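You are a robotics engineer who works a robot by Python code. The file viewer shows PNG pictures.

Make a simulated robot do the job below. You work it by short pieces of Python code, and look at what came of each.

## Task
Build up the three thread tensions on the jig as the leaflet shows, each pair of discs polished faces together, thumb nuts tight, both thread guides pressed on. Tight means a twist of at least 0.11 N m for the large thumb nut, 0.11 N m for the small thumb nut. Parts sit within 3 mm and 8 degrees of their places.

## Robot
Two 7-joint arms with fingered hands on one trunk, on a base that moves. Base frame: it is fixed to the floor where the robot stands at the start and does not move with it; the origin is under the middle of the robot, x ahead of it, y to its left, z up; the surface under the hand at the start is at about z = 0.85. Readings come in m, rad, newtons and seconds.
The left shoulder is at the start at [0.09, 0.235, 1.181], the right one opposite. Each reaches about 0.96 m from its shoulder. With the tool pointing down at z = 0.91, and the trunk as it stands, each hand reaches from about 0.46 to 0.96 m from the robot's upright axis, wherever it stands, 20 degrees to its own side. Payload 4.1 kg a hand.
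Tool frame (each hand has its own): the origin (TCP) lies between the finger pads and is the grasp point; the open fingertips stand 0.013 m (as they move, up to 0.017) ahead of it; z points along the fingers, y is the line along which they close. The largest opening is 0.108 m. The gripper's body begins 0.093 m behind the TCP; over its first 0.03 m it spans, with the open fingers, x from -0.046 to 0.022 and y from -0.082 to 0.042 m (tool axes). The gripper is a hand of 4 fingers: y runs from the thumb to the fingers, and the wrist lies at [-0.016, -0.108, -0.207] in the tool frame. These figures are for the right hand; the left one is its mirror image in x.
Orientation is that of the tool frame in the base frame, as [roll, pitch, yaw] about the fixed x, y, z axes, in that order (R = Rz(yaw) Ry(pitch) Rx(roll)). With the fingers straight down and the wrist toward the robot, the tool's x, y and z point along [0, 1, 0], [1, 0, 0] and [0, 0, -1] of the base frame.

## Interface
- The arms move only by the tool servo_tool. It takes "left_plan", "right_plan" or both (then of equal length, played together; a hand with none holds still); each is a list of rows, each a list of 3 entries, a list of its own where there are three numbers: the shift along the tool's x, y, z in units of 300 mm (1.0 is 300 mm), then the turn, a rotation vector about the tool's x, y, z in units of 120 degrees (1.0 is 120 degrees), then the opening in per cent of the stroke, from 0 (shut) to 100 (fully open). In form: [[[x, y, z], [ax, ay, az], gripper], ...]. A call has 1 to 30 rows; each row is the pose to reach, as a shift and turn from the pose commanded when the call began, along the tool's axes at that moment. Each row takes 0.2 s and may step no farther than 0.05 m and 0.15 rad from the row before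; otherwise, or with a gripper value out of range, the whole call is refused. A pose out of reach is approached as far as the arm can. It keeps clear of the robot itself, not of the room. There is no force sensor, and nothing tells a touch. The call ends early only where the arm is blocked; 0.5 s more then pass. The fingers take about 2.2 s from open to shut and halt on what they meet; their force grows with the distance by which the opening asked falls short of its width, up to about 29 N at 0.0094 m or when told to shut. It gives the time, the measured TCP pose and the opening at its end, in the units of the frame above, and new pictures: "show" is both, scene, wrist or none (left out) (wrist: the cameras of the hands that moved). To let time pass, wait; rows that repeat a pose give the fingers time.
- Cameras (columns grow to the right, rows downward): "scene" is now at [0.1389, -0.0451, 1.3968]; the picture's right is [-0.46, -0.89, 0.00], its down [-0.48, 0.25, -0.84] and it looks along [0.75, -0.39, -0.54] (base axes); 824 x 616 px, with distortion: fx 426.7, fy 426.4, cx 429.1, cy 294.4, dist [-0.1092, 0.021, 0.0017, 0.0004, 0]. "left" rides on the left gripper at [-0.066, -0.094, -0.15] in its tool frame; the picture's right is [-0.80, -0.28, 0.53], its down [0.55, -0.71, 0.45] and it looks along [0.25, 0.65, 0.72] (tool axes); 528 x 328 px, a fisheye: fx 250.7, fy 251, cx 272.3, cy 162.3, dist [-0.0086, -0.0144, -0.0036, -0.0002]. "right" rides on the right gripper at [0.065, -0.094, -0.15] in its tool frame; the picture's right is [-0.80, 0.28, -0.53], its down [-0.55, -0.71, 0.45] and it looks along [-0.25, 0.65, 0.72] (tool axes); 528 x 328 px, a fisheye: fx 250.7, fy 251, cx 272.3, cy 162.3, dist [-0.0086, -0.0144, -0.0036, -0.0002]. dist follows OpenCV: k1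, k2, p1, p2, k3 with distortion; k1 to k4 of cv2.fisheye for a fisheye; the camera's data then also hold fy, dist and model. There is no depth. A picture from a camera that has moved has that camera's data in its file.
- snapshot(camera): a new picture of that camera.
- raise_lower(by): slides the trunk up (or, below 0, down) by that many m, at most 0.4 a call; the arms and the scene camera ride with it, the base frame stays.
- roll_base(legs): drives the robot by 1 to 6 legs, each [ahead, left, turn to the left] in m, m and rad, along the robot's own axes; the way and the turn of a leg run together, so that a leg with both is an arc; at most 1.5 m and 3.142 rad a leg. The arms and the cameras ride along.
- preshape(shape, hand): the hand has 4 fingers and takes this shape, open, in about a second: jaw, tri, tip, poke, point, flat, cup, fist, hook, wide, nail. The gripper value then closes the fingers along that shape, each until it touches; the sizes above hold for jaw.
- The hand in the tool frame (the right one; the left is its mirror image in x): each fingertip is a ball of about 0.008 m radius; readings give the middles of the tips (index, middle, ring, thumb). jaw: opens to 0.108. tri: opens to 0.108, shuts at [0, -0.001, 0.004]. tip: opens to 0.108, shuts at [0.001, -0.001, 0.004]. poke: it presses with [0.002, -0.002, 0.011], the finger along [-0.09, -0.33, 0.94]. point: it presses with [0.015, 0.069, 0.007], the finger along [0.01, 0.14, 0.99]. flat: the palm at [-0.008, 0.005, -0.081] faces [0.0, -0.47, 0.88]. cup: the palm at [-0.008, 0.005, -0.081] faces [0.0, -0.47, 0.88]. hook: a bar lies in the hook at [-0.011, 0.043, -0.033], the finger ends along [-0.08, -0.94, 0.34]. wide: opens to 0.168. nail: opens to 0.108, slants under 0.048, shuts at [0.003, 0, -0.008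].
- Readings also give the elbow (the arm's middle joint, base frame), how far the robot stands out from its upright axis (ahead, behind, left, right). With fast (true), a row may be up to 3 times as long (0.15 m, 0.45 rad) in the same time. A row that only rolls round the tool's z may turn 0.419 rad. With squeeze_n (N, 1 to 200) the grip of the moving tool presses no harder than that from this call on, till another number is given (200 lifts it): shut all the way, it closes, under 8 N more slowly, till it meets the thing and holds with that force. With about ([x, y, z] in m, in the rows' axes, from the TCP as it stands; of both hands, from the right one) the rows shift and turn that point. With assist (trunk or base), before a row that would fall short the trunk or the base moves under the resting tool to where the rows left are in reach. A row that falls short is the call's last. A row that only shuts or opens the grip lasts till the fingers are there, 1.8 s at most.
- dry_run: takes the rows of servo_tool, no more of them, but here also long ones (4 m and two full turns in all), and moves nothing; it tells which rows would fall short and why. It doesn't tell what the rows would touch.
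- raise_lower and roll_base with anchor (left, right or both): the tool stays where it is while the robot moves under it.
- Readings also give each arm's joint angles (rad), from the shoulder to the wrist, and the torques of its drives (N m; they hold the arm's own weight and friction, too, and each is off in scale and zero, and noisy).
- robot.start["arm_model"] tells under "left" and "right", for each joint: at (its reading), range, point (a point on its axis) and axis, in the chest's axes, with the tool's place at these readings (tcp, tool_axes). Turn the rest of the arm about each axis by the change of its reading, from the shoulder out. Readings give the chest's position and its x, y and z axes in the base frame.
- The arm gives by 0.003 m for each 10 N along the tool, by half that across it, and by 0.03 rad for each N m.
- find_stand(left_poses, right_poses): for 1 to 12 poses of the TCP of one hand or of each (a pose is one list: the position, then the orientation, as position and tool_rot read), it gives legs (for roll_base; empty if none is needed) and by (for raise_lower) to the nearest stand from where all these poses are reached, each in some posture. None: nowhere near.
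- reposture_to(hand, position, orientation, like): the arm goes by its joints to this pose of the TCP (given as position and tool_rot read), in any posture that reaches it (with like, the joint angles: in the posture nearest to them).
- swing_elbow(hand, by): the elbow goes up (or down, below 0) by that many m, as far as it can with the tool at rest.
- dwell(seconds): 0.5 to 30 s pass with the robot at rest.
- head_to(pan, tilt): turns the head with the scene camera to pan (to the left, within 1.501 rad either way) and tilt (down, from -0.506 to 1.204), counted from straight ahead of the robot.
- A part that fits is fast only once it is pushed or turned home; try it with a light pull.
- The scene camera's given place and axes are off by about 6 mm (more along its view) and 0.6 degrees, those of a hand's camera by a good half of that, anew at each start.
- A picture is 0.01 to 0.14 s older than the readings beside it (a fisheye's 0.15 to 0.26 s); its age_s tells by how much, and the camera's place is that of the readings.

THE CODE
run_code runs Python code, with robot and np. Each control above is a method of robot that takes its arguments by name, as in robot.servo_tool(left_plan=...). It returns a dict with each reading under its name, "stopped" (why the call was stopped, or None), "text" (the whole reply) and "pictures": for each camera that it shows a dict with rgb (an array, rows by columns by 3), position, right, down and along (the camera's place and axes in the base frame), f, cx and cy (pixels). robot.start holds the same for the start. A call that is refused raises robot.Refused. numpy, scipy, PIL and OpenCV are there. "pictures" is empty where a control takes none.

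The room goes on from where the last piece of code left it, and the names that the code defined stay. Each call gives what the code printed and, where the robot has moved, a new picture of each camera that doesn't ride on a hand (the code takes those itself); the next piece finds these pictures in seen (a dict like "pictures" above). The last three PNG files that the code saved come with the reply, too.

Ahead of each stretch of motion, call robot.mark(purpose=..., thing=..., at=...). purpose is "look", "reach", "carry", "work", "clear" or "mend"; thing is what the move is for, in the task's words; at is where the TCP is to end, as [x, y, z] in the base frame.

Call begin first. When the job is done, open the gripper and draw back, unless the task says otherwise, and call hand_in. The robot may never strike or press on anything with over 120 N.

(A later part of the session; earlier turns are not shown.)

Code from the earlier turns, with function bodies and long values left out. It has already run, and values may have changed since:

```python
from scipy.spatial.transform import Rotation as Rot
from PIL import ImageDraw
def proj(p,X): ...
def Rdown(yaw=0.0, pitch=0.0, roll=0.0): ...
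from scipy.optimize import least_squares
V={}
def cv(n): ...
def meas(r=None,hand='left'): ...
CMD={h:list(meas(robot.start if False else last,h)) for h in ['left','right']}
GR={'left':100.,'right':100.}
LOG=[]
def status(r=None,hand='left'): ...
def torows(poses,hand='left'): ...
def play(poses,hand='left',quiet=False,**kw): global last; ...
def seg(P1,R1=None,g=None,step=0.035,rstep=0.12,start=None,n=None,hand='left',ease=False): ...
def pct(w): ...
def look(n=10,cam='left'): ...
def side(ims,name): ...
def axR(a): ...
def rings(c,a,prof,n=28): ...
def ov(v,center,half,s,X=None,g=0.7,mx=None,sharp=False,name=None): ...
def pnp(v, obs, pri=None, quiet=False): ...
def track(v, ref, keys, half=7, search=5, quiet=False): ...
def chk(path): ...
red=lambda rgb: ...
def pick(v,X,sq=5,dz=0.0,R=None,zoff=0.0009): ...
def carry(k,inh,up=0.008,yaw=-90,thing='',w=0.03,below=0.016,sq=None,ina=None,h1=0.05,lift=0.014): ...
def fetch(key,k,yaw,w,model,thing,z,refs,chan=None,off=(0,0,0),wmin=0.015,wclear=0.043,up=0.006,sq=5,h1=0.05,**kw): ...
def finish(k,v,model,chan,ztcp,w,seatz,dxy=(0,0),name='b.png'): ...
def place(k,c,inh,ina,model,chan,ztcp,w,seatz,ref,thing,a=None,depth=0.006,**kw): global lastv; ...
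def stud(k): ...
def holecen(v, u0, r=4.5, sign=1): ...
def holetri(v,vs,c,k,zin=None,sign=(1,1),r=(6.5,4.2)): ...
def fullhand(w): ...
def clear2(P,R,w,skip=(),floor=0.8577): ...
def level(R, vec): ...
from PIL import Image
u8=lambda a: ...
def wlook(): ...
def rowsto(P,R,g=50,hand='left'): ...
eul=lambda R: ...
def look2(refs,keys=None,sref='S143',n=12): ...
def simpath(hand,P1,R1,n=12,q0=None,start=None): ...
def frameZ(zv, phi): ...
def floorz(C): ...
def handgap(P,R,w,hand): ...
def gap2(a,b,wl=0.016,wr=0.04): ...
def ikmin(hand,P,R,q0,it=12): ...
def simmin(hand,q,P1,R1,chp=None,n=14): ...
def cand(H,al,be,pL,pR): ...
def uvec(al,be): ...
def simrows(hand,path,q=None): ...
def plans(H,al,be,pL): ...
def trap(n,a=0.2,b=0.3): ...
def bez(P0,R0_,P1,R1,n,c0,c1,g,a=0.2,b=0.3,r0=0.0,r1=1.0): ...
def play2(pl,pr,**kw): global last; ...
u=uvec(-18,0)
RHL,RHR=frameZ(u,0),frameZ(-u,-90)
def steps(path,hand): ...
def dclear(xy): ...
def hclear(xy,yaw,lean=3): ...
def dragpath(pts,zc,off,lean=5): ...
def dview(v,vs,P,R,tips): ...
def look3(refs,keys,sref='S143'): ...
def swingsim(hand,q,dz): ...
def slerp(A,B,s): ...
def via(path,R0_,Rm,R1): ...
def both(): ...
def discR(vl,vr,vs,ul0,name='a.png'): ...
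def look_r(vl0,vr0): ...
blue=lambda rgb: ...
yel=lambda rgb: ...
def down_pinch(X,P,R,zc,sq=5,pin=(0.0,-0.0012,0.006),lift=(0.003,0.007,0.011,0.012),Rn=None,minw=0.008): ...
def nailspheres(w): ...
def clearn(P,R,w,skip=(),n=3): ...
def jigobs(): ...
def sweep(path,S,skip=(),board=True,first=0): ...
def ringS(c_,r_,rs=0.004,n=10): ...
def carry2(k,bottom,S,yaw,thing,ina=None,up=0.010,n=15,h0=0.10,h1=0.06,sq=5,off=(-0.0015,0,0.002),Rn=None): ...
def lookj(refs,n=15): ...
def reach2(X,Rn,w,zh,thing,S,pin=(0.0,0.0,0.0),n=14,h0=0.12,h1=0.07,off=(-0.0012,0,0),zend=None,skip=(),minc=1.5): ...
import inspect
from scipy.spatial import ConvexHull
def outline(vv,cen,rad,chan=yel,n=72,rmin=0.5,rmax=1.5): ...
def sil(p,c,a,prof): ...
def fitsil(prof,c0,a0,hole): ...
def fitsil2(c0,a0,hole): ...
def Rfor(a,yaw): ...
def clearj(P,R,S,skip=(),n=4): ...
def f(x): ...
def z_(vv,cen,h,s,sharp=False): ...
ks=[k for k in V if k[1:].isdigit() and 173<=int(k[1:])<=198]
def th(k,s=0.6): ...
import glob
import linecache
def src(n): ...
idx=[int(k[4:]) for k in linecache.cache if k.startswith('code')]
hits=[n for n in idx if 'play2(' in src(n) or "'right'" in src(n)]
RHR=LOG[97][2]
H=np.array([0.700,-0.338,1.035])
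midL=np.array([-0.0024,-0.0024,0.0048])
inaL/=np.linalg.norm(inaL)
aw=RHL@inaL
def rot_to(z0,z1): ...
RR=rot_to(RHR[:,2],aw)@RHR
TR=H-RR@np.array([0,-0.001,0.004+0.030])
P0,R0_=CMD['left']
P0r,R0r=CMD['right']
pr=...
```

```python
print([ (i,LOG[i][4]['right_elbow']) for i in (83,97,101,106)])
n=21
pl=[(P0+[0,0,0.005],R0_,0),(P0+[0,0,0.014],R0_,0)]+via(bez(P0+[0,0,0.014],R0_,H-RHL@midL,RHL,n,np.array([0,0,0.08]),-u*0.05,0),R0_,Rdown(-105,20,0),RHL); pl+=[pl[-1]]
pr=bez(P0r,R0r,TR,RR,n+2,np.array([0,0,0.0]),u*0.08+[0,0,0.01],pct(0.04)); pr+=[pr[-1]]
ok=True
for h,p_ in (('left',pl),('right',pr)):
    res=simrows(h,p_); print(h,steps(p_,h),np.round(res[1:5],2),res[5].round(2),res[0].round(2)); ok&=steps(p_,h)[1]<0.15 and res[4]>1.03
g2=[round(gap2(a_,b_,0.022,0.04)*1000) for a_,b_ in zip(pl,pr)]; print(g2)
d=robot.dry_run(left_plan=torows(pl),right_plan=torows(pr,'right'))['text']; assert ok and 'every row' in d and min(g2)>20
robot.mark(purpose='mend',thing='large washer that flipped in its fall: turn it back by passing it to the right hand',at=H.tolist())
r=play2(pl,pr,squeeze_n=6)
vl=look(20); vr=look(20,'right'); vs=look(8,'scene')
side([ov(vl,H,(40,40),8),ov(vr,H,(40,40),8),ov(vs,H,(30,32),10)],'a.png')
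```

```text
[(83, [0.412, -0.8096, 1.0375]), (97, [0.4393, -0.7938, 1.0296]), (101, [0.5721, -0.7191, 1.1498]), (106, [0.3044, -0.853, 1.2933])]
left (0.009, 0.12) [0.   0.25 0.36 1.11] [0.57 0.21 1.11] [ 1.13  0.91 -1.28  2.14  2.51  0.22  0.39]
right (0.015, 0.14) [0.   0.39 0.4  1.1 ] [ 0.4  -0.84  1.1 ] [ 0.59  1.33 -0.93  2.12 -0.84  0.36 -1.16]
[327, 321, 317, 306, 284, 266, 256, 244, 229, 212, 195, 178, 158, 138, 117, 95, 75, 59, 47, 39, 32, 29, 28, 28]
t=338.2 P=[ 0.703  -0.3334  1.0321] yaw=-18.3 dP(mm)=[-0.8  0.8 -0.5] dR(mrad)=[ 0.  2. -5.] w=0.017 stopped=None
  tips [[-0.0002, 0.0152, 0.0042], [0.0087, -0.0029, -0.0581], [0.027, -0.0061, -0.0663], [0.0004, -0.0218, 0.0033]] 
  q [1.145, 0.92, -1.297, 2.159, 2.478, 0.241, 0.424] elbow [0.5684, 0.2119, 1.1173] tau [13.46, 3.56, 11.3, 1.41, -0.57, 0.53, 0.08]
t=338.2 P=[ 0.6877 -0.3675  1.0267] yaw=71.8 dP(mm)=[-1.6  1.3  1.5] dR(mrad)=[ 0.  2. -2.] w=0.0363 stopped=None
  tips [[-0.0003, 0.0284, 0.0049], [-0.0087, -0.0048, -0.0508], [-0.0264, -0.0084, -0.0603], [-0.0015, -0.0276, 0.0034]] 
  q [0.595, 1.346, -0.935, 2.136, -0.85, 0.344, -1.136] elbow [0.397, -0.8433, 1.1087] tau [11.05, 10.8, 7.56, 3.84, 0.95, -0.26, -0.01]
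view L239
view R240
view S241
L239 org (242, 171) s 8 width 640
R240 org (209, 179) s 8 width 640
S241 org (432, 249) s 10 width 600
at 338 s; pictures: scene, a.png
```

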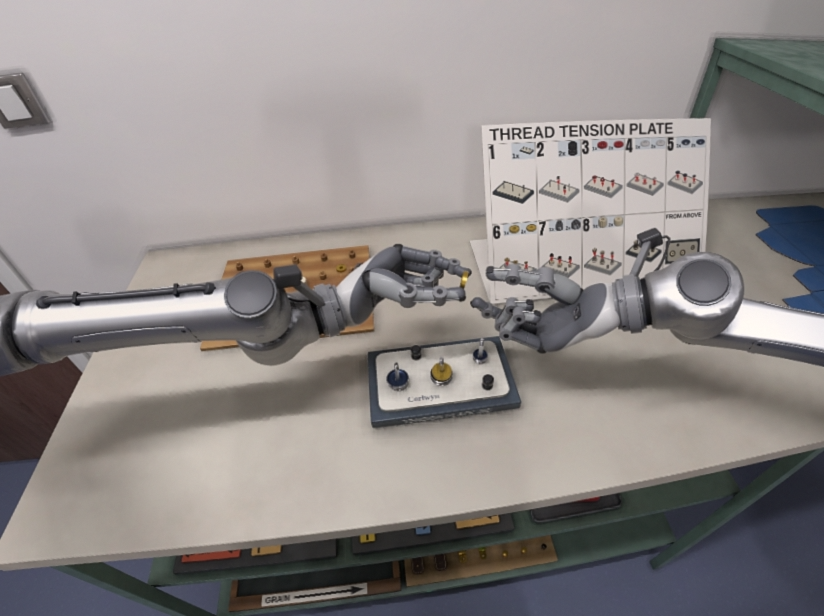

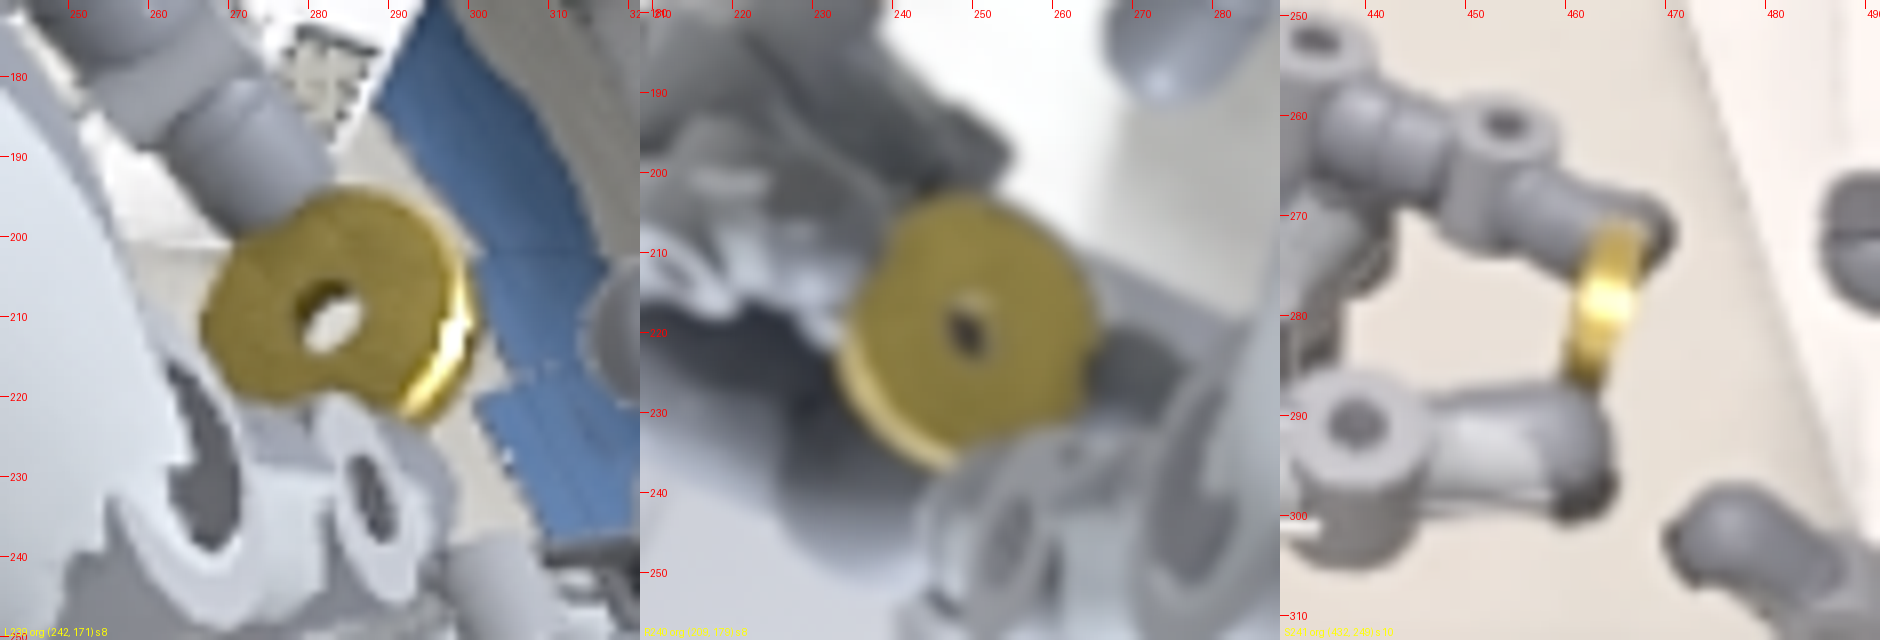

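```python
PL,RL_,PR,RR_,tl,tr=both()
pnp(vs,track(vs,'S143',['tC','tw','tn','kFR','kFL','kBL','nL1','nS'],5,3))
pl_,pr_,ps_=cv(vl),cv(vr),cv(vs)
def sel(O,cen,rngs):
    an=np.degrees(np.arctan2(O[:,1]-cen[1],O[:,0]-cen[0]))%360; k=np.zeros(len(O),bool)
    for a_,b_ in rngs: k|=(an>=a_)&(an<=b_)
    return O[k]
OL=sel(outline(vl,(283.5,210),17,rmin=0.8,rmax=1.2),(283.5,210),[(0,48),(160,215),(275,360)])
OR=sel(outline(vr,(249,219.5),16.5,rmin=0.8,rmax=1.2),(249,219.5),[(0,5),(100,185),(225,360)])
OS=sel(outline(vs,(463.7,279),5,rmin=0.2,rmax=1.0),(463.7,279),[(0,50),(150,230),(330,360)])
def wprof(r_=0.0137,t=0.0055): return [(r_,0),(r_,-t+0.001),(r_-0.001,-t)]   # origin on the sharp face, axis out of it
def silR(p,c,a,prof):
    U=proj(p,rings(c,a,prof,64)); return ConvexHull(U).equations
a0=-(RL_@inaL); c0=PL+RL_@midL+a0*0.003; B=axR(a0)
hl=(282.2,209.0); hr=(249.4,218.6)
def f(x):
    c=x[:3]; a=B@np.r_[x[3:5],1]; a/=np.linalg.norm(a); pf=wprof(x[5],x[6]); res=[]
    for p,O,d in ((pl_,OL,x[7:9]),(pr_,OR,np.zeros(2)),(ps_,OS,x[9:11])):
        E=silR(p,c,a,pf); res.append(((O+d)@E[:,:2].T+E[:,2]).max(1)/0.3)
    res+= [(proj(pl_,c-a*x[6])[0]-hl-x[7:9])/0.3,(proj(pr_,c)[0]-hr)/0.4,x[7:11]/0.7,[(x[5]-0.0137)/0.0003,(x[6]-0.0058)/0.0006]]
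    return np.concatenate(res)
s=least_squares(f,np.r_[c0,0,0,0.0137,0.0058,0,0,0,0],x_scale=[.001]*3+[.05]*2+[.001]*2+[1]*4,loss='soft_l1'); x=s.x
c=x[:3]; a=B@np.r_[x[3:5],1]; a/=np.linalg.norm(a); print(x,s.cost)
mid=c-a*0.0025
print('in L',(RL_.T@(mid-PL)*1000).round(1),RL_.T@a,'in R',(RR_.T@(mid-PR)*1000).round(1),RR_.T@a)
X=np.r_[rings(c,a,wprof(x[5],x[6]),36),tl,tr]
side([ov(vl,H,(36,36),9,X),ov(vr,H,(36,36),9,X),ov(vs,(472,284),(26,26),12,X)],'a.png')
print(tl,tr)
```

```text
S241 dv [-0.  -0.  -0.1  0.1  0.2 -0.3] res {'tC': [0.0, -0.0], 'tw': [-0.0, -0.0], 'tn': [0.0, -0.0], 'kFR': [-0.1, 0.1], 'kFL': [0.1, 0.2], 'kBL': [0.1, -0.2]}
[ 0.6982 -0.3439  1.0362  0.0104  0.1232  0.0141  0.0055  2.947   0.6004  1.5425  0.2564] 75.93000361460375
in L [-4.5 -1.1  9. ] [ 0.1436 -0.0519  0.9883] in R [ 2.2 -2.2 29.8] [-0.035  -0.1185 -0.9923]
L239 org (246, 175) s 9 width 648
R240 org (213, 183) s 9 width 648
S241 org (446, 258) s 12 width 624
[[ 0.7161 -0.3422  1.0323]
 [ 0.6813 -0.3297  1.0317]] [[ 0.6913 -0.3559  1.0005]
 [ 0.6851 -0.3707  1.0542]]
at 338 s; pictures: a.png
```

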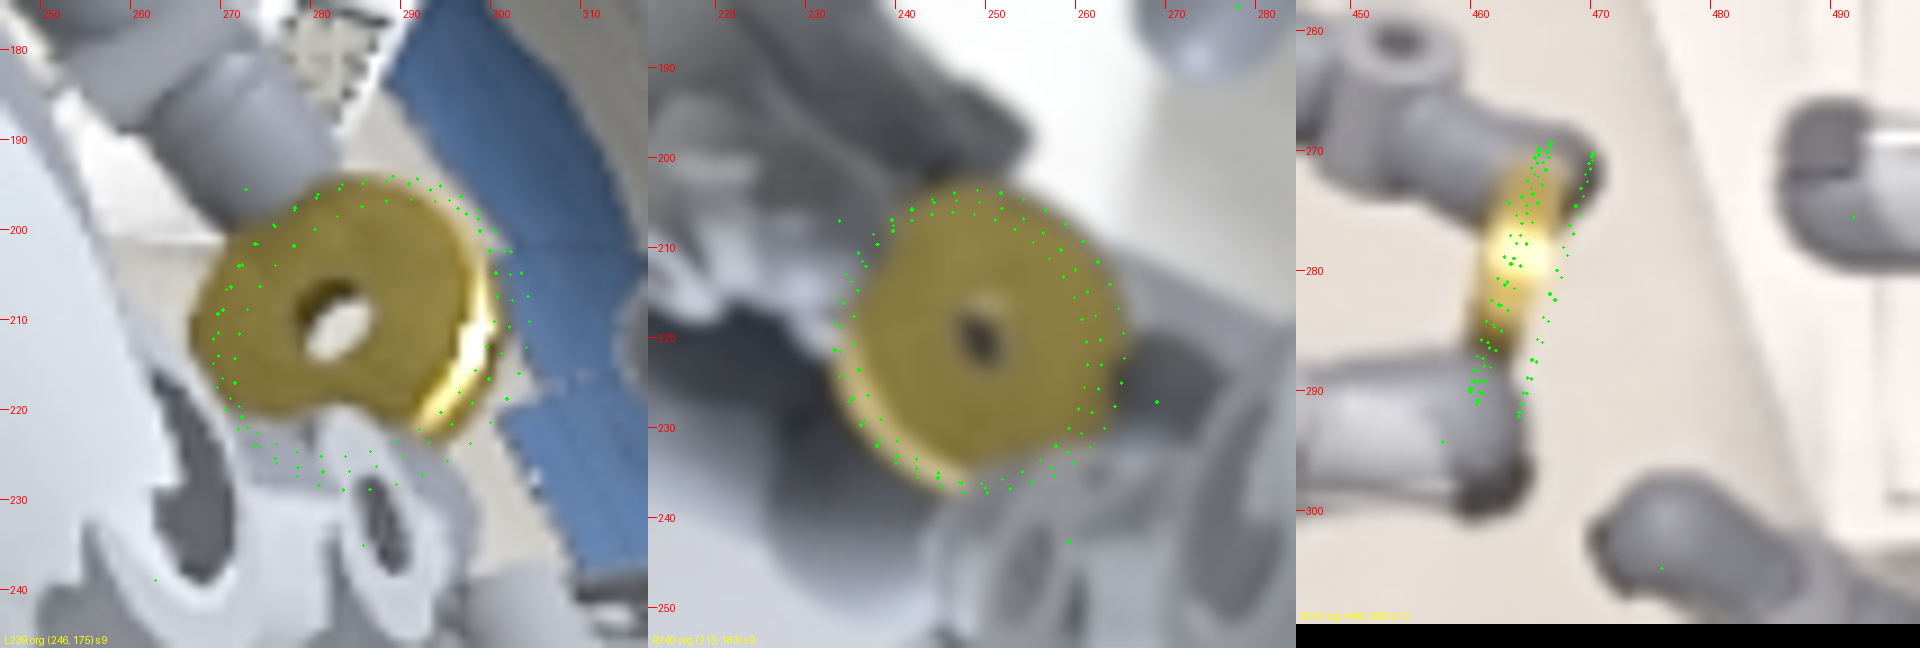

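```python
def f(x):
    c=x[:3]; a=B@np.r_[x[3:5],1]; a/=np.linalg.norm(a); pf=wprof(x[5],x[6]); res=[]
    for p,O,d,e in ((pl_,OL,np.zeros(2),0),(pr_,OR,x[7:9],x[11]),(ps_,OS,x[9:11],0)):
        E=silR(p,c,a,pf); res.append((((O+d)@E[:,:2].T+E[:,2]).max(1)-e)/0.3)
    res+= [(proj(pl_,c-a*x[6])[0]-hl)/0.3,(proj(pr_,c)[0]-hr-x[7:9])/0.4,x[7:9]/2,x[9:11]/0.5,[(x[5]-0.0137)/0.0002,(x[6]-0.0056)/0.0006,x[11]/0.7,(RL_.T@(c-PL))[1]/0.0005+0.003/0.0005]]
    return np.concatenate(res)
s=least_squares(f,np.r_[c0,0,0,0.0137,0.0058,0,0,0,0,0],x_scale=[.001]*3+[.05]*2+[.001]*2+[1]*5,loss='soft_l1'); x=s.x
c=x[:3]; a=B@np.r_[x[3:5],1]; a/=np.linalg.norm(a); print(x,s.cost)
mid=c-a*0.0025
print('in L',(RL_.T@(mid-PL)*1000).round(1),RL_.T@a,'in R',(RR_.T@(mid-PR)*1000).round(1),RR_.T@a)
X=np.r_[rings(c,a,wprof(x[5],x[6]),36),tl,tr]
side([ov(vl,H,(36,36),9,X),ov(vr,H,(36,36),9,X),ov(vs,(472,284),(26,26),12,X)],'a.png')
r98=LOG[98][4]; print(r98['right_fingertips'],r98['left_fingertips'])
PL8,RL8=meas(r98,'left'); PR8,RR8=meas(r98,'right'); h8=PL8+RL8@np.array([-0.0022,-0.0001,0.0017]); print(RR8.T@(h8-PR8),proj(cv('R182'),h8))
side([ov('R182',(262,208),(40,40),8,PR8+np.array(r98['right_fingertips'])[[0,3]]@RR8.T),ov('R185',(262,208),(40,40),8)],'b.png')
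```

```text
[ 0.6997 -0.3414  1.0353  0.0039  0.038   0.0136  0.0052 -1.2698 -1.0292 -0.3195 -0.0623  0.9785] 67.24590308759366
in L [-3.7 -0.6  6.2] [ 0.2241 -0.0293  0.9741] in R [ 2.7 -0.8 32.4] [-0.0124 -0.037  -0.9992]
L239 org (246, 175) s 9 width 648
R240 org (213, 183) s 9 width 648
S241 org (446, 258) s 12 width 624
[[0.0008, 0.0148, 0.0031], [-0.0092, -0.0038, -0.0572], [-0.027, -0.007, -0.0667], [-0.0016, -0.018, 0.0031]] [[-0.0016, 0.0157, 0.0051], [0.0097, -0.0041, -0.0581], [0.0269, -0.0053, -0.0654], [0.0007, -0.0186, 0.0025]]
[-0.0002 -0.0025  0.0069] [[262.9223 214.452 ]]
R182 org (222, 168) s 8 width 640
R185 org (222, 168) s 8 width 640
at 338 s; pictures: a.png, b.png
```

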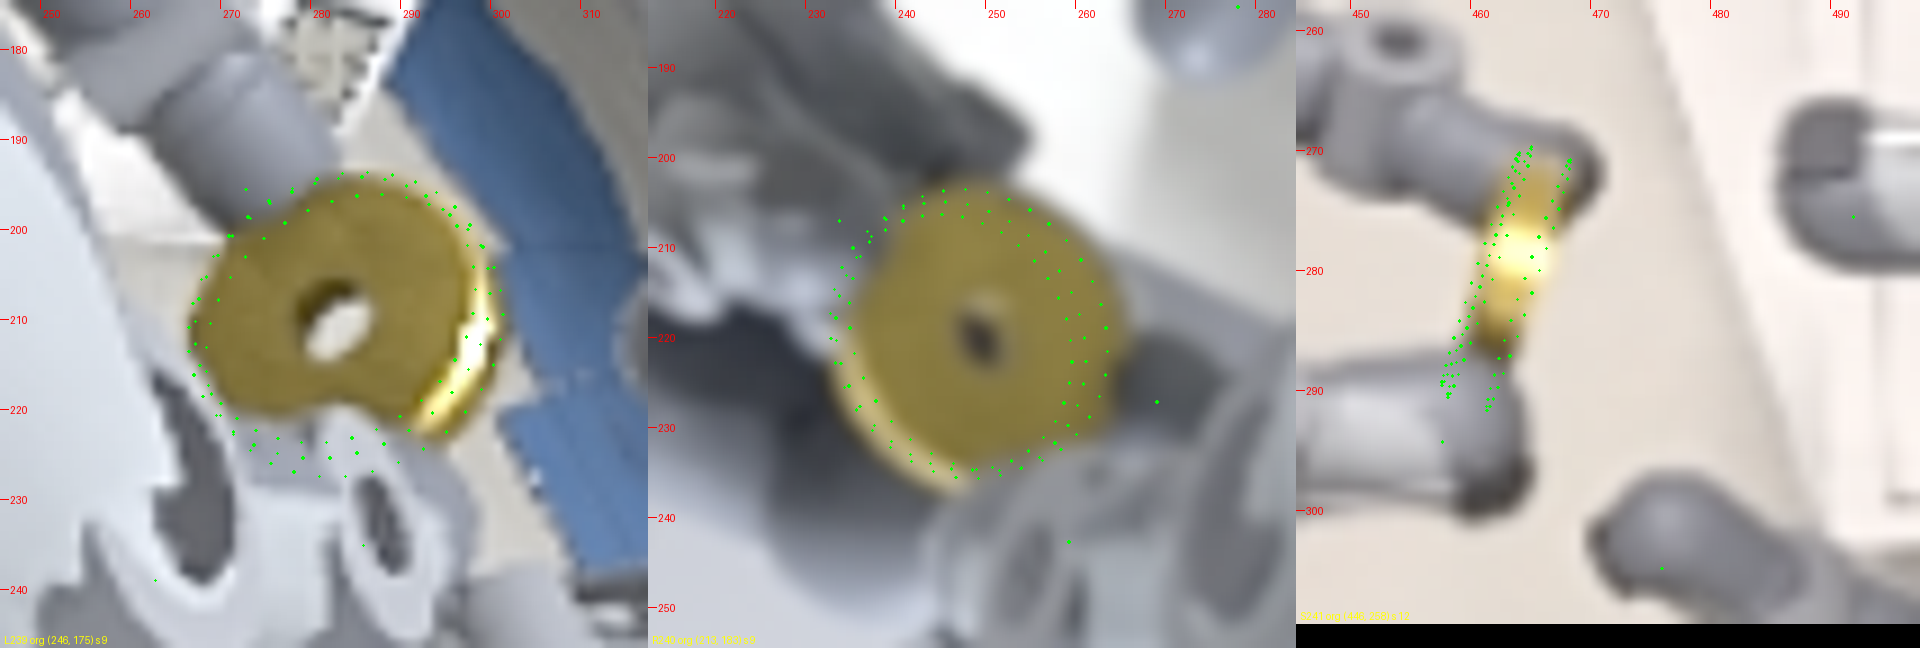

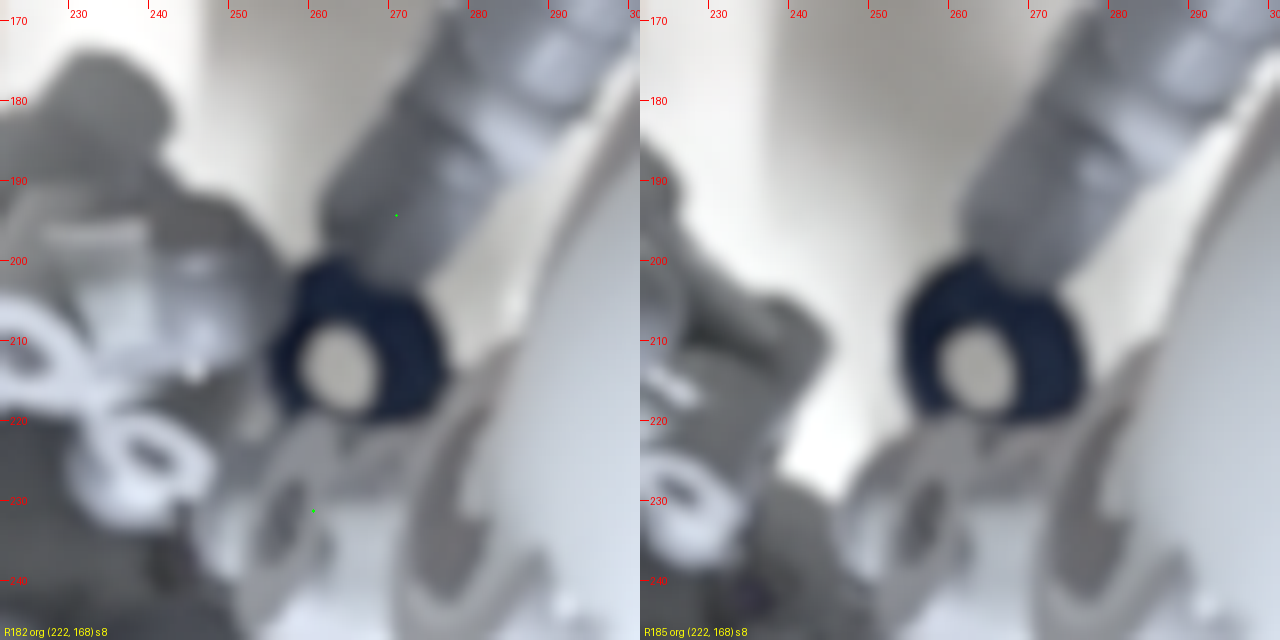

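```python
PRc,RRc=CMD['right']; T=PRc+RRc@np.array([0.0015,0.0002,0.029])
robot.mark(purpose='mend',thing='large washer: take it with the right hand',at=T.tolist())
path=[(p_,R_,pct(0.036)) for p_,R_,_ in seg(T,n=6,ease=True,hand='right')]; path+=[path[-1]]
r=play(path,hand='right',squeeze_n=6); status()
vl=look(15); vr=look(15,'right'); vs=look(8,'scene'); pnp(vs,track(vs,'S143',['tC','tw','tn','kFR','kFL','kBL','nL1','nS'],5,3),quiet=True)
PL0,RL0=PL,RL_; PL,RL_,PR,RR_,tl,tr=both()
cL=RL0.T@(c-PL0); aL=RL0.T@a; c=PL+RL_@cL; a=RL_@aL
print('mid in R',(RR_.T@(c-a*0.0025-PR)*1000).round(1))
X=np.r_[rings(c,a,wprof(0.0136,0.0054),36),tl,tr,[tr.mean(0)]]
side([ov(vl,H,(36,36),9,X),ov(vr,H,(36,36),9,X),ov(vs,(466,284),(26,26),12,X)],'a.png')
```

```text
t=339.7 P=[ 0.6988 -0.3434  1.0353] yaw=71.8 dP(mm)=[-1.1 -0.6  2.8] dR(mrad)=[ 0.  2. -3.] w=0.0344 stopped=None
  tips [[0.0, 0.0262, 0.0042], [-0.0087, -0.0048, -0.0508], [-0.0264, -0.0084, -0.0603], [-0.0019, -0.026, 0.003]] 
  q [0.733, 1.309, -1.038, 2.124, -0.923, 0.302, -1.016] elbow [0.4245, -0.8289, 1.1148] tau [12.84, 10.58, 7.53, 3.73, 0.71, -0.36, -0.13]
t=339.7 P=[ 0.703  -0.3333  1.0321] yaw=-18.3 dP(mm)=[-0.8  0.9 -0.5] dR(mrad)=[ 0.  2. -5.] w=0.017 stopped=None
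  tips [[-0.0002, 0.0152, 0.0042], [0.0087, -0.0029, -0.0581], [0.027, -0.0061, -0.0663], [0.0004, -0.0218, 0.0033]] 
  q [1.145, 0.92, -1.297, 2.159, 2.478, 0.241, 0.424] elbow [0.5733, 0.2156, 1.1183] tau [14.04, 4.63, 10.29, 2.04, -0.43, 0.66, 0.08]
view L242
view R243
view S244
mid in R [0.1 0.7 4.7]
L242 org (246, 175) s 9 width 648
R243 org (231, 174) s 9 width 648
S244 org (440, 258) s 12 width 624
at 340 s; pictures: scene, a.png
```

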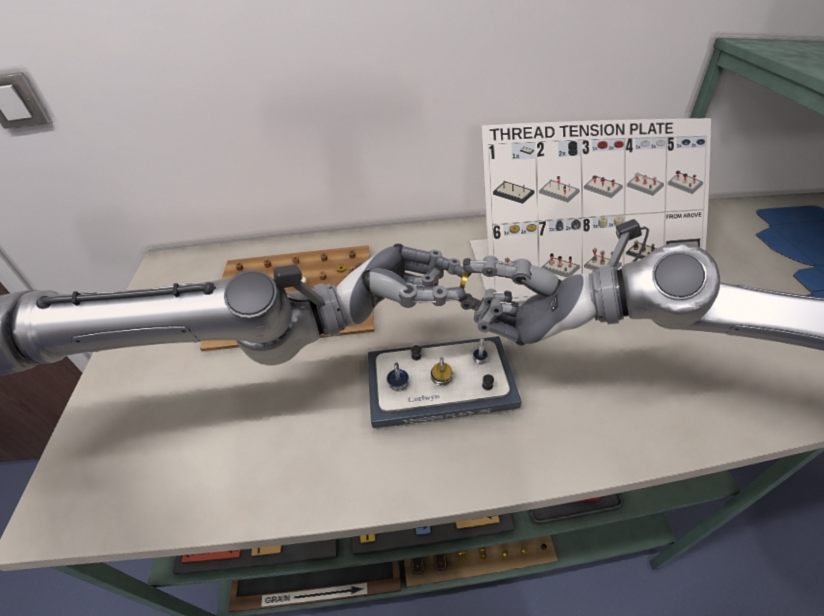

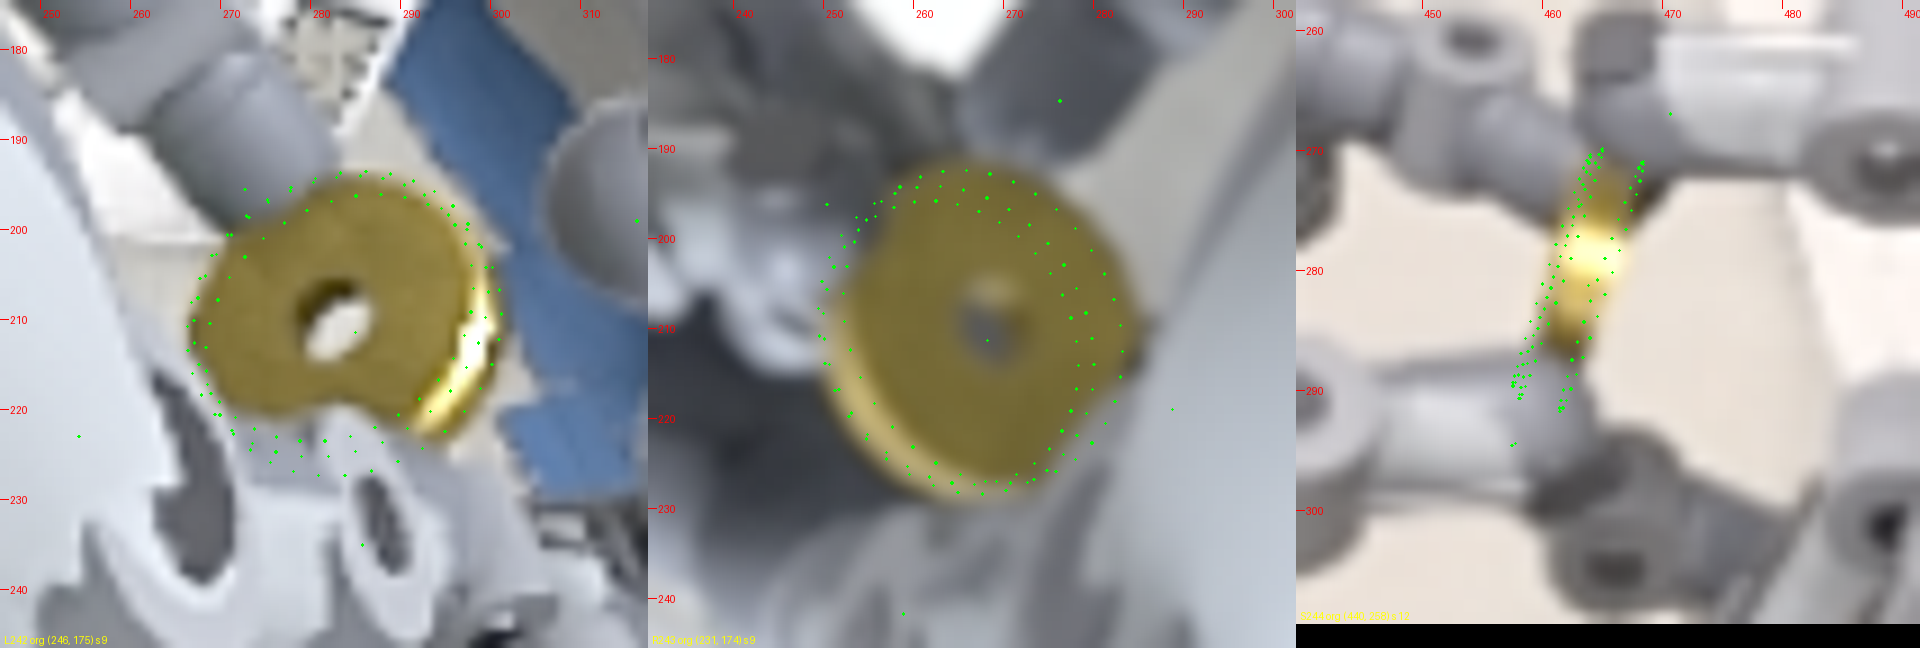

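```python
PRc,RRc=CMD['right']; T=PRc+RRc@np.array([0.0,0.0017,0.0014])
r=play([(T,RRc,GR['right']),(T,RRc,GR['right']),(T,RRc,0),(T,RRc,0),(T,RRc,0)],hand='right',squeeze_n=6); status()
vl=look(15); vr=look(15,'right'); vs=look(8,'scene'); pnp(vs,track(vs,'S143',['tC','tw','tn','kFR','kFL','kBL','nL1','nS'],5,3),quiet=True)
PL,RL_,PR,RR_,tl,tr=both(); c=PL+RL_@cL; a=RL_@aL
print('mid in R',(RR_.T@(c-a*0.0025-PR)*1000).round(1))
X=np.r_[rings(c,a,wprof(0.0136,0.0054),36),tl,tr,[tr.mean(0)]]
side([ov(vl,H,(36,36),9,X),ov(vr,H,(36,36),9,X),ov(vs,(466,284),(26,26),12,X)],'a.png')
```

```text
t=341.8 P=[ 0.7005 -0.3395  1.0329] yaw=71.8 dP(mm)=[-0.   1.6  1.6] dR(mrad)=[-1.  3. -3.] w=0.021 stopped=None
  tips [[-0.0001, 0.0168, 0.0039], [-0.0092, -0.004, -0.0598], [-0.0271, -0.0068, -0.0678], [-0.0015, -0.0191, 0.0037]] 
  q [0.744, 1.304, -1.049, 2.121, -0.932, 0.297, -1.007] elbow [0.426, -0.8295, 1.1162] tau [12.09, 10.87, 7.26, 3.08, 0.72, -0.38, -0.05]
t=341.8 P=[ 0.7028 -0.3339  1.032 ] yaw=-18.3 dP(mm)=[-1.   0.3 -0.6] dR(mrad)=[ 0.  2. -5.] w=0.017 stopped=None
  tips [[-0.0002, 0.0152, 0.0042], [0.0087, -0.0029, -0.0581], [0.027, -0.0061, -0.0663], [0.0004, -0.0218, 0.0033]] 
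  q [1.147, 0.92, -1.299, 2.159, 2.478, 0.241, 0.422] elbow [0.5733, 0.2156, 1.1183] tau [13.38, 4.58, 10.98, 1.14, -0.55, 0.96, 0.02]
view L245
view R246
view S247
mid in R [-0.2 -2.8  0.6]
L245 org (246, 174) s 9 width 648
R246 org (230, 174) s 9 width 648
S247 org (440, 258) s 12 width 624
at 342 s; pictures: scene, a.png
```

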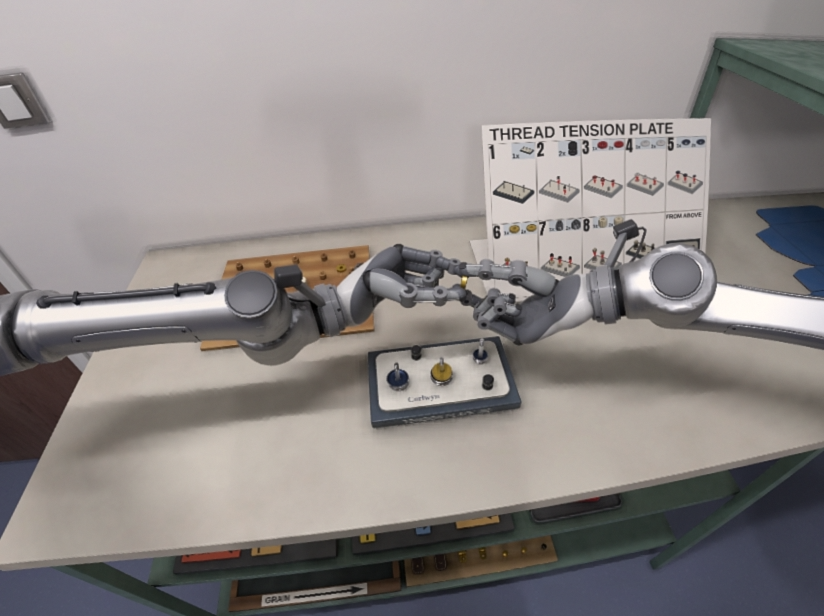

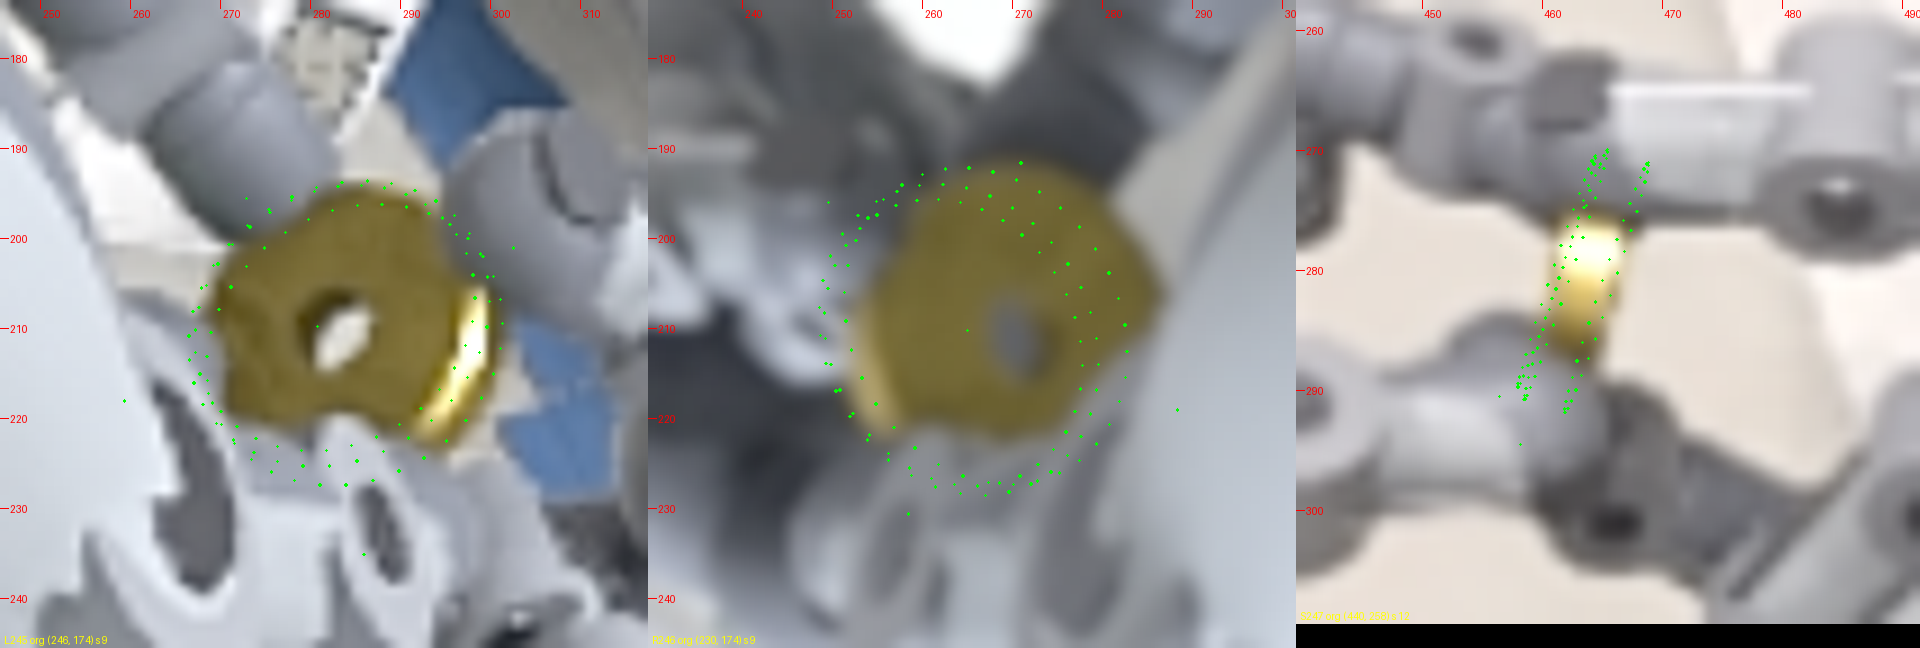

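```python
PRc,RRc=CMD['right']; PR1=PR.copy(); T=PRc+RRc@np.array([-0.0022,-0.0005,-0.0022]); g=pct(0.031)
r=play([(PRc,RRc,g),(T,RRc,g),(T,RRc,g),(T,RRc,g)],hand='right',squeeze_n=6)
vl=look(15); vr=look(15,'right'); vs=look(8,'scene'); pnp(vs,track(vs,'S143',['tC','tw','tn','kFR','kFL','kBL','nL1','nS'],5,3),quiet=True)
PL,RL_,PR,RR_,tl,tr=both(); c=PL+RL_@cL; a=RL_@aL
print('moved',(RR_.T@(PR-PR1)*1000).round(1),'mid in R',(RR_.T@(c-a*0.0025-PR)*1000).round(1),proj(cv(vr),np.r_[tr,[tr.mean(0)]]),proj(cv(vs),tr))
X=np.r_[rings(c,a,wprof(0.0136,0.0054),36),tl,tr,[tr.mean(0)]]
side([ov(vl,H,(36,36),9,X),ov(vr,H,(36,36),9,X),ov(vs,(466,284),(26,26),12,X)],'a.png')
```

```text
t=343.9 P=[ 0.6964 -0.342   1.0328] yaw=71.8 dP(mm)=[-1.3  0.5  1.6] dR(mrad)=[-1.  3. -3.] w=0.0277 stopped=None
  tips [[0.001, 0.0232, 0.0049], [-0.0108, -0.003, -0.0522], [-0.0275, -0.0074, -0.0599], [-0.0006, -0.0241, 0.0032]] 
  q [0.733, 1.311, -1.04, 2.126, -0.927, 0.298, -1.014] elbow [0.4239, -0.8271, 1.1168] tau [11.77, 10.1, 8.12, 3.41, 0.82, -0.46, -0.1]
view L248
view R249
view S250
moved [-3.  -0.8 -3.6] mid in R [ 2.8 -1.9  4.9] [[274.9102 186.8741]
 [259.6627 237.8423]
 [267.7951 210.7876]] [[456.8899 295.1332]
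 [469.1937 270.3195]]
L248 org (246, 175) s 9 width 648
R249 org (228, 174) s 9 width 648
S250 org (440, 258) s 12 width 624
at 344 s; pictures: scene, a.png
```

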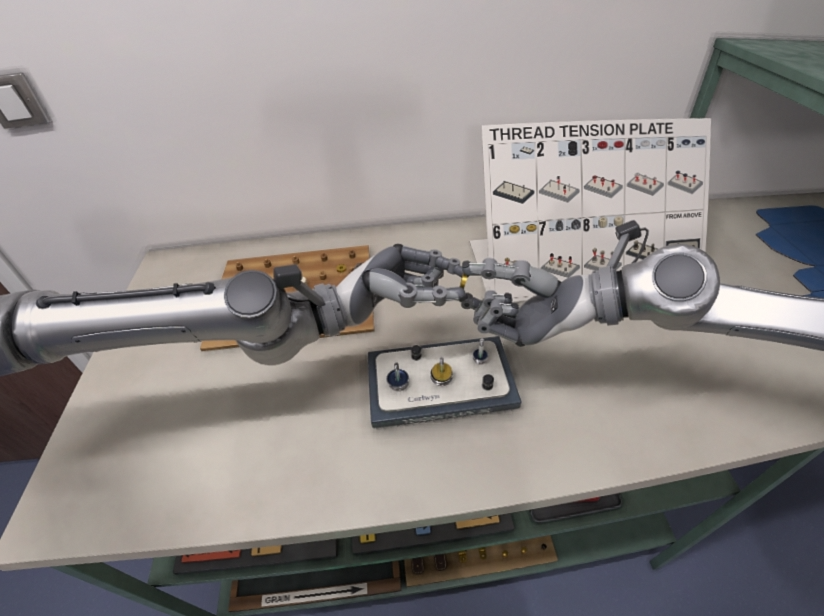

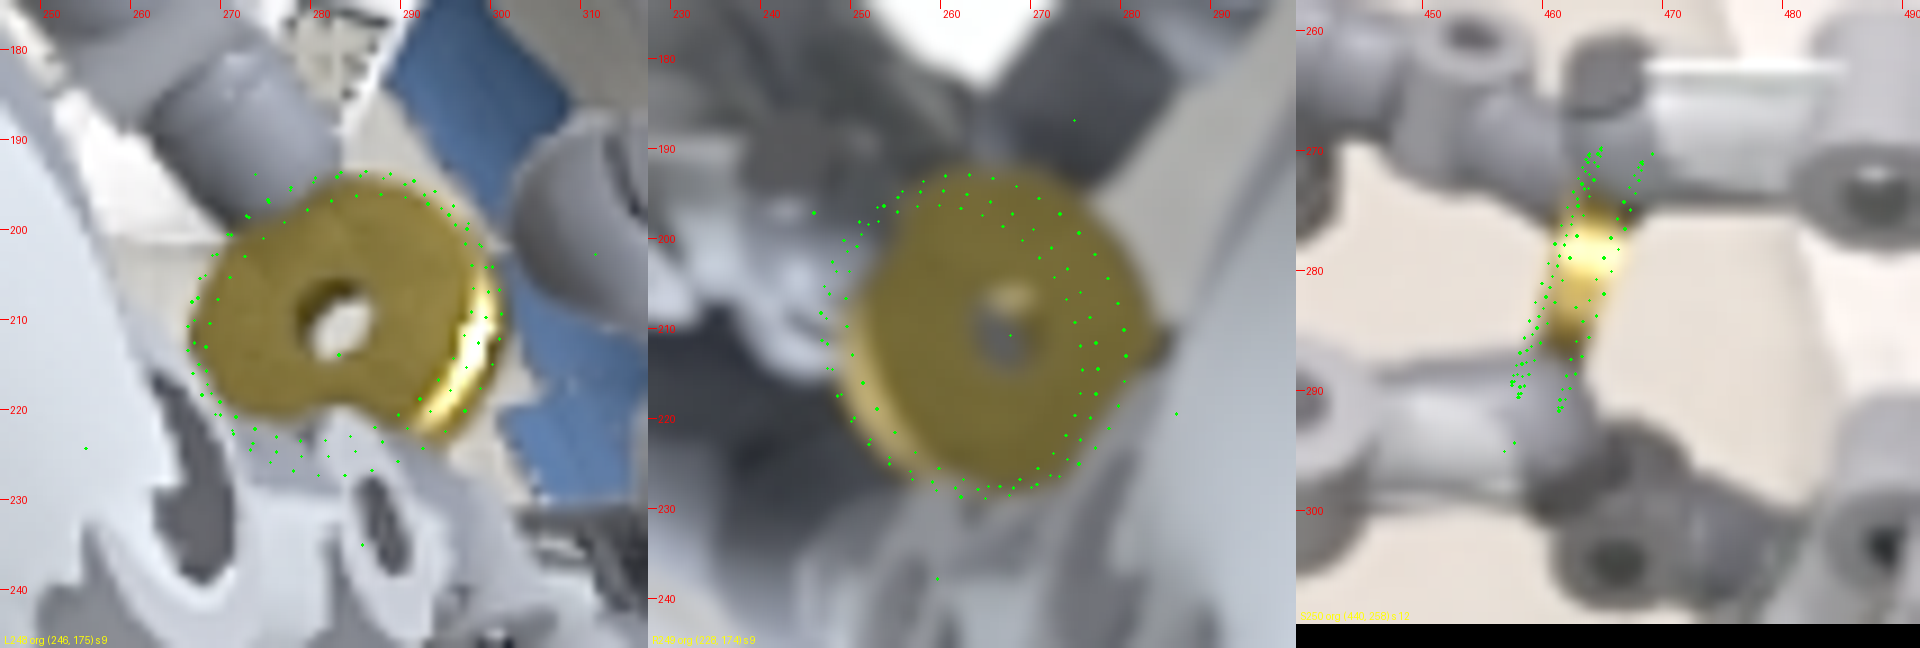

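```python
rd={'R179':LOG[97][4],'R182':LOG[98][4],'R240':[l for l in LOG if l[4]['time_s']==338.2][0][4],'R243':LOG[-3][4],'R246':LOG[-2][4],'R249':LOG[-1][4]}
for k,r_ in rd.items():
    p=cv(k); Pq,Rq=meas(r_,'right'); print(k,r_['time_s'],(Rq.T@(p['position']-Pq)*1000).round(1),(Rq.T@p['along']).round(3),proj(p,Pq+Rq@np.array([-0.0005,-0.0012,0.0035])).round(1))
```

```text
R179 262.5 [  63.9  -94.8 -150.2] [-0.253  0.649  0.718] [[266.1 212.1]]
R182 264.4 [  63.6  -94.5 -150.6] [-0.252  0.647  0.72 ] [[266.1 212. ]]
R240 338.2 [  65.3  -96.  -150.1] [-0.25   0.649  0.718] [[268.8 212.1]]
R243 339.7 [  63.6  -94.  -148.6] [-0.25   0.649  0.719] [[267.3 212.4]]
R246 341.8 [  62.3  -96.2 -151.3] [-0.251  0.648  0.719] [[264.8 210. ]]
R249 343.9 [  65.6  -95.4 -149.2] [-0.254  0.648  0.718] [[268.6 211.8]]
at 344 s; pictures: none, as the robot has not moved
```

```python
T,RRc=CMD['right']
r=play([(T,RRc,0),(T,RRc,0),(T,RRc,0)],hand='right',squeeze_n=6)
vr=look(15,'right'); vs=look(8,'scene'); vl=look(10)
side([ov(vl,(283,210),(36,36),9),ov(vr,(267,211),(36,36),9),ov(vs,(466,284),(26,26),12)],'a.png')
```

```text
t=345.4 P=[ 0.6965 -0.3419  1.0327] yaw=71.8 dP(mm)=[-1.2  0.6  1.5] dR(mrad)=[-1.  3. -2.] w=0.0221 stopped=None
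  tips [[0.0006, 0.0186, 0.0042], [-0.0087, -0.004, -0.0601], [-0.0275, -0.0053, -0.0688], [-0.0009, -0.0185, 0.003]] 
  q [0.733, 1.311, -1.042, 2.126, -0.929, 0.298, -1.014] elbow [0.4239, -0.8271, 1.1168] tau [12.52, 10.8, 7.67, 3.15, 0.79, -0.47, -0.13]
view R251
view S252
view L253
L253 org (247, 174) s 9 width 648
R251 org (231, 175) s 9 width 648
S252 org (440, 258) s 12 width 624
at 345 s; pictures: scene, a.png
```

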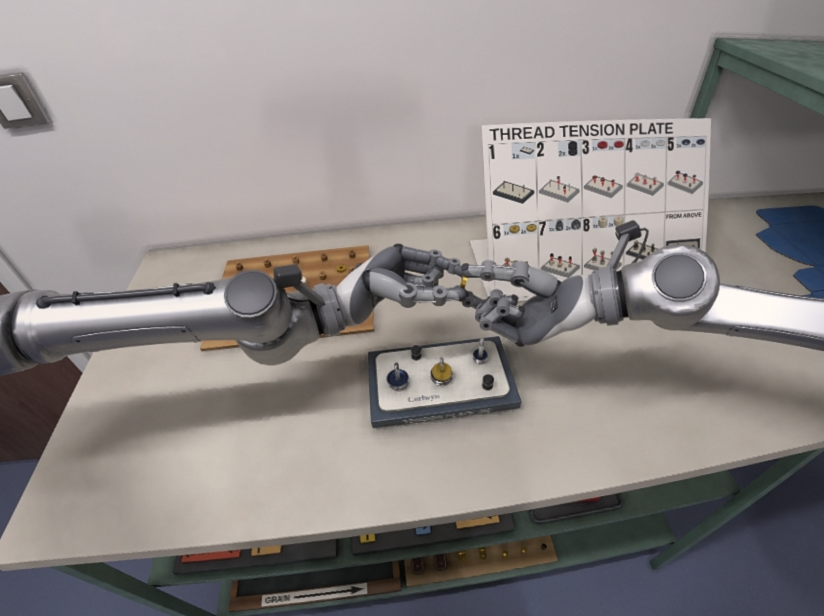

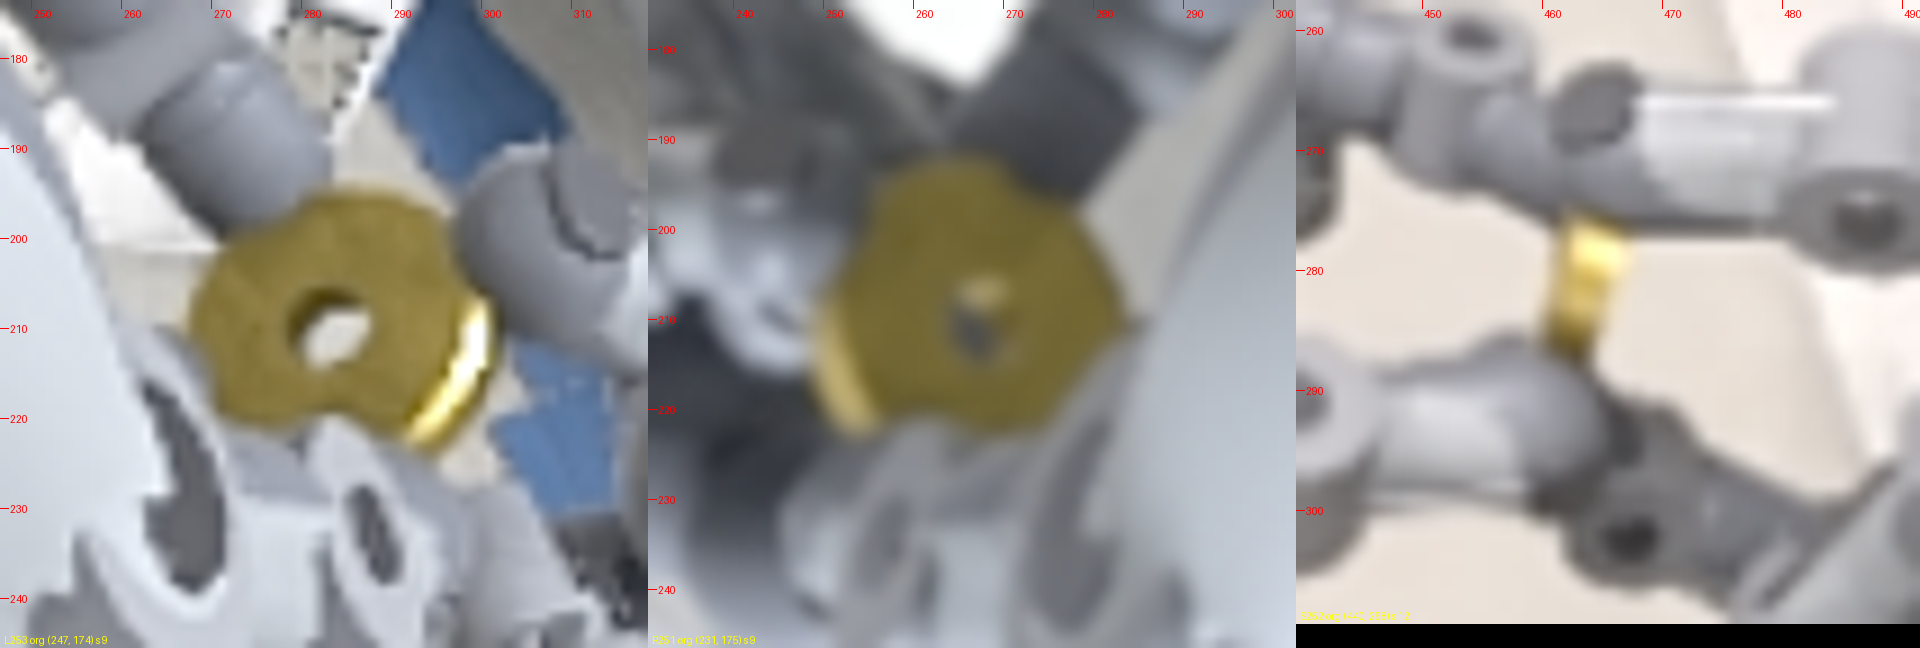

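```python
P0,Rc=CMD['left']; g=pct(0.04)
robot.mark(purpose='mend',thing='large washer: left hand lets go',at=(P0-u*0.03).tolist())
r=play([(P0,Rc,g)]+[(P0-u*d,Rc,g) for d in (0.006,0.018,0.028,0.032)]); status(r,'right')
vl=look(15); vr=look(15,'right'); vs=look(8,'scene'); pnp(vs,track(vs,'S143',['tC','tw','tn','kFR','kFL','kBL','nL1','nS'],5,3),quiet=True)
side([ov(vl,H,(36,36),9),ov(vr,(267,211),(36,36),9),ov(vs,(466,284),(26,26),12)],'a.png')
```

```text
t=347.9 P=[ 0.713  -0.3029  1.0323] yaw=-18.3 dP(mm)=[-0.7  0.8 -0.3] dR(mrad)=[ 0.  2. -5.] w=0.0425 stopped=None
  tips [[0.0002, 0.028, 0.0042], [0.0102, -0.0035, -0.0509], [0.0274, -0.0062, -0.0596], [0.0024, -0.0278, 0.0021]] 
  q [1.059, 0.974, -1.21, 2.15, 2.41, 0.141, 0.471] elbow [0.5471, 0.2342, 1.108] tau [13.39, 5.54, 11.16, 0.98, -0.46, 0.67, 0.1]
t=347.9 P=[ 0.6965 -0.342   1.0327] yaw=71.9 dP(mm)=[-1.2  0.5  1.5] dR(mrad)=[-1.  3. -1.] w=0.0218 stopped=None
  tips [[0.0007, 0.0178, 0.0035], [-0.0093, -0.003, -0.0639], [-0.0266, -0.0053, -0.0704], [-0.0006, -0.0202, 0.0031]] 
  q [0.731, 1.311, -1.04, 2.126, -0.927, 0.3, -1.014] elbow [0.4239, -0.8271, 1.1168] tau [12.76, 10.0, 7.64, 3.5, 0.8, -0.47, -0.08]
view L254
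view R255
view S256
L254 org (267, 182) s 9 width 648
R255 org (231, 175) s 9 width 648
S256 org (440, 258) s 12 width 624
at 348 s; pictures: scene, a.png
```

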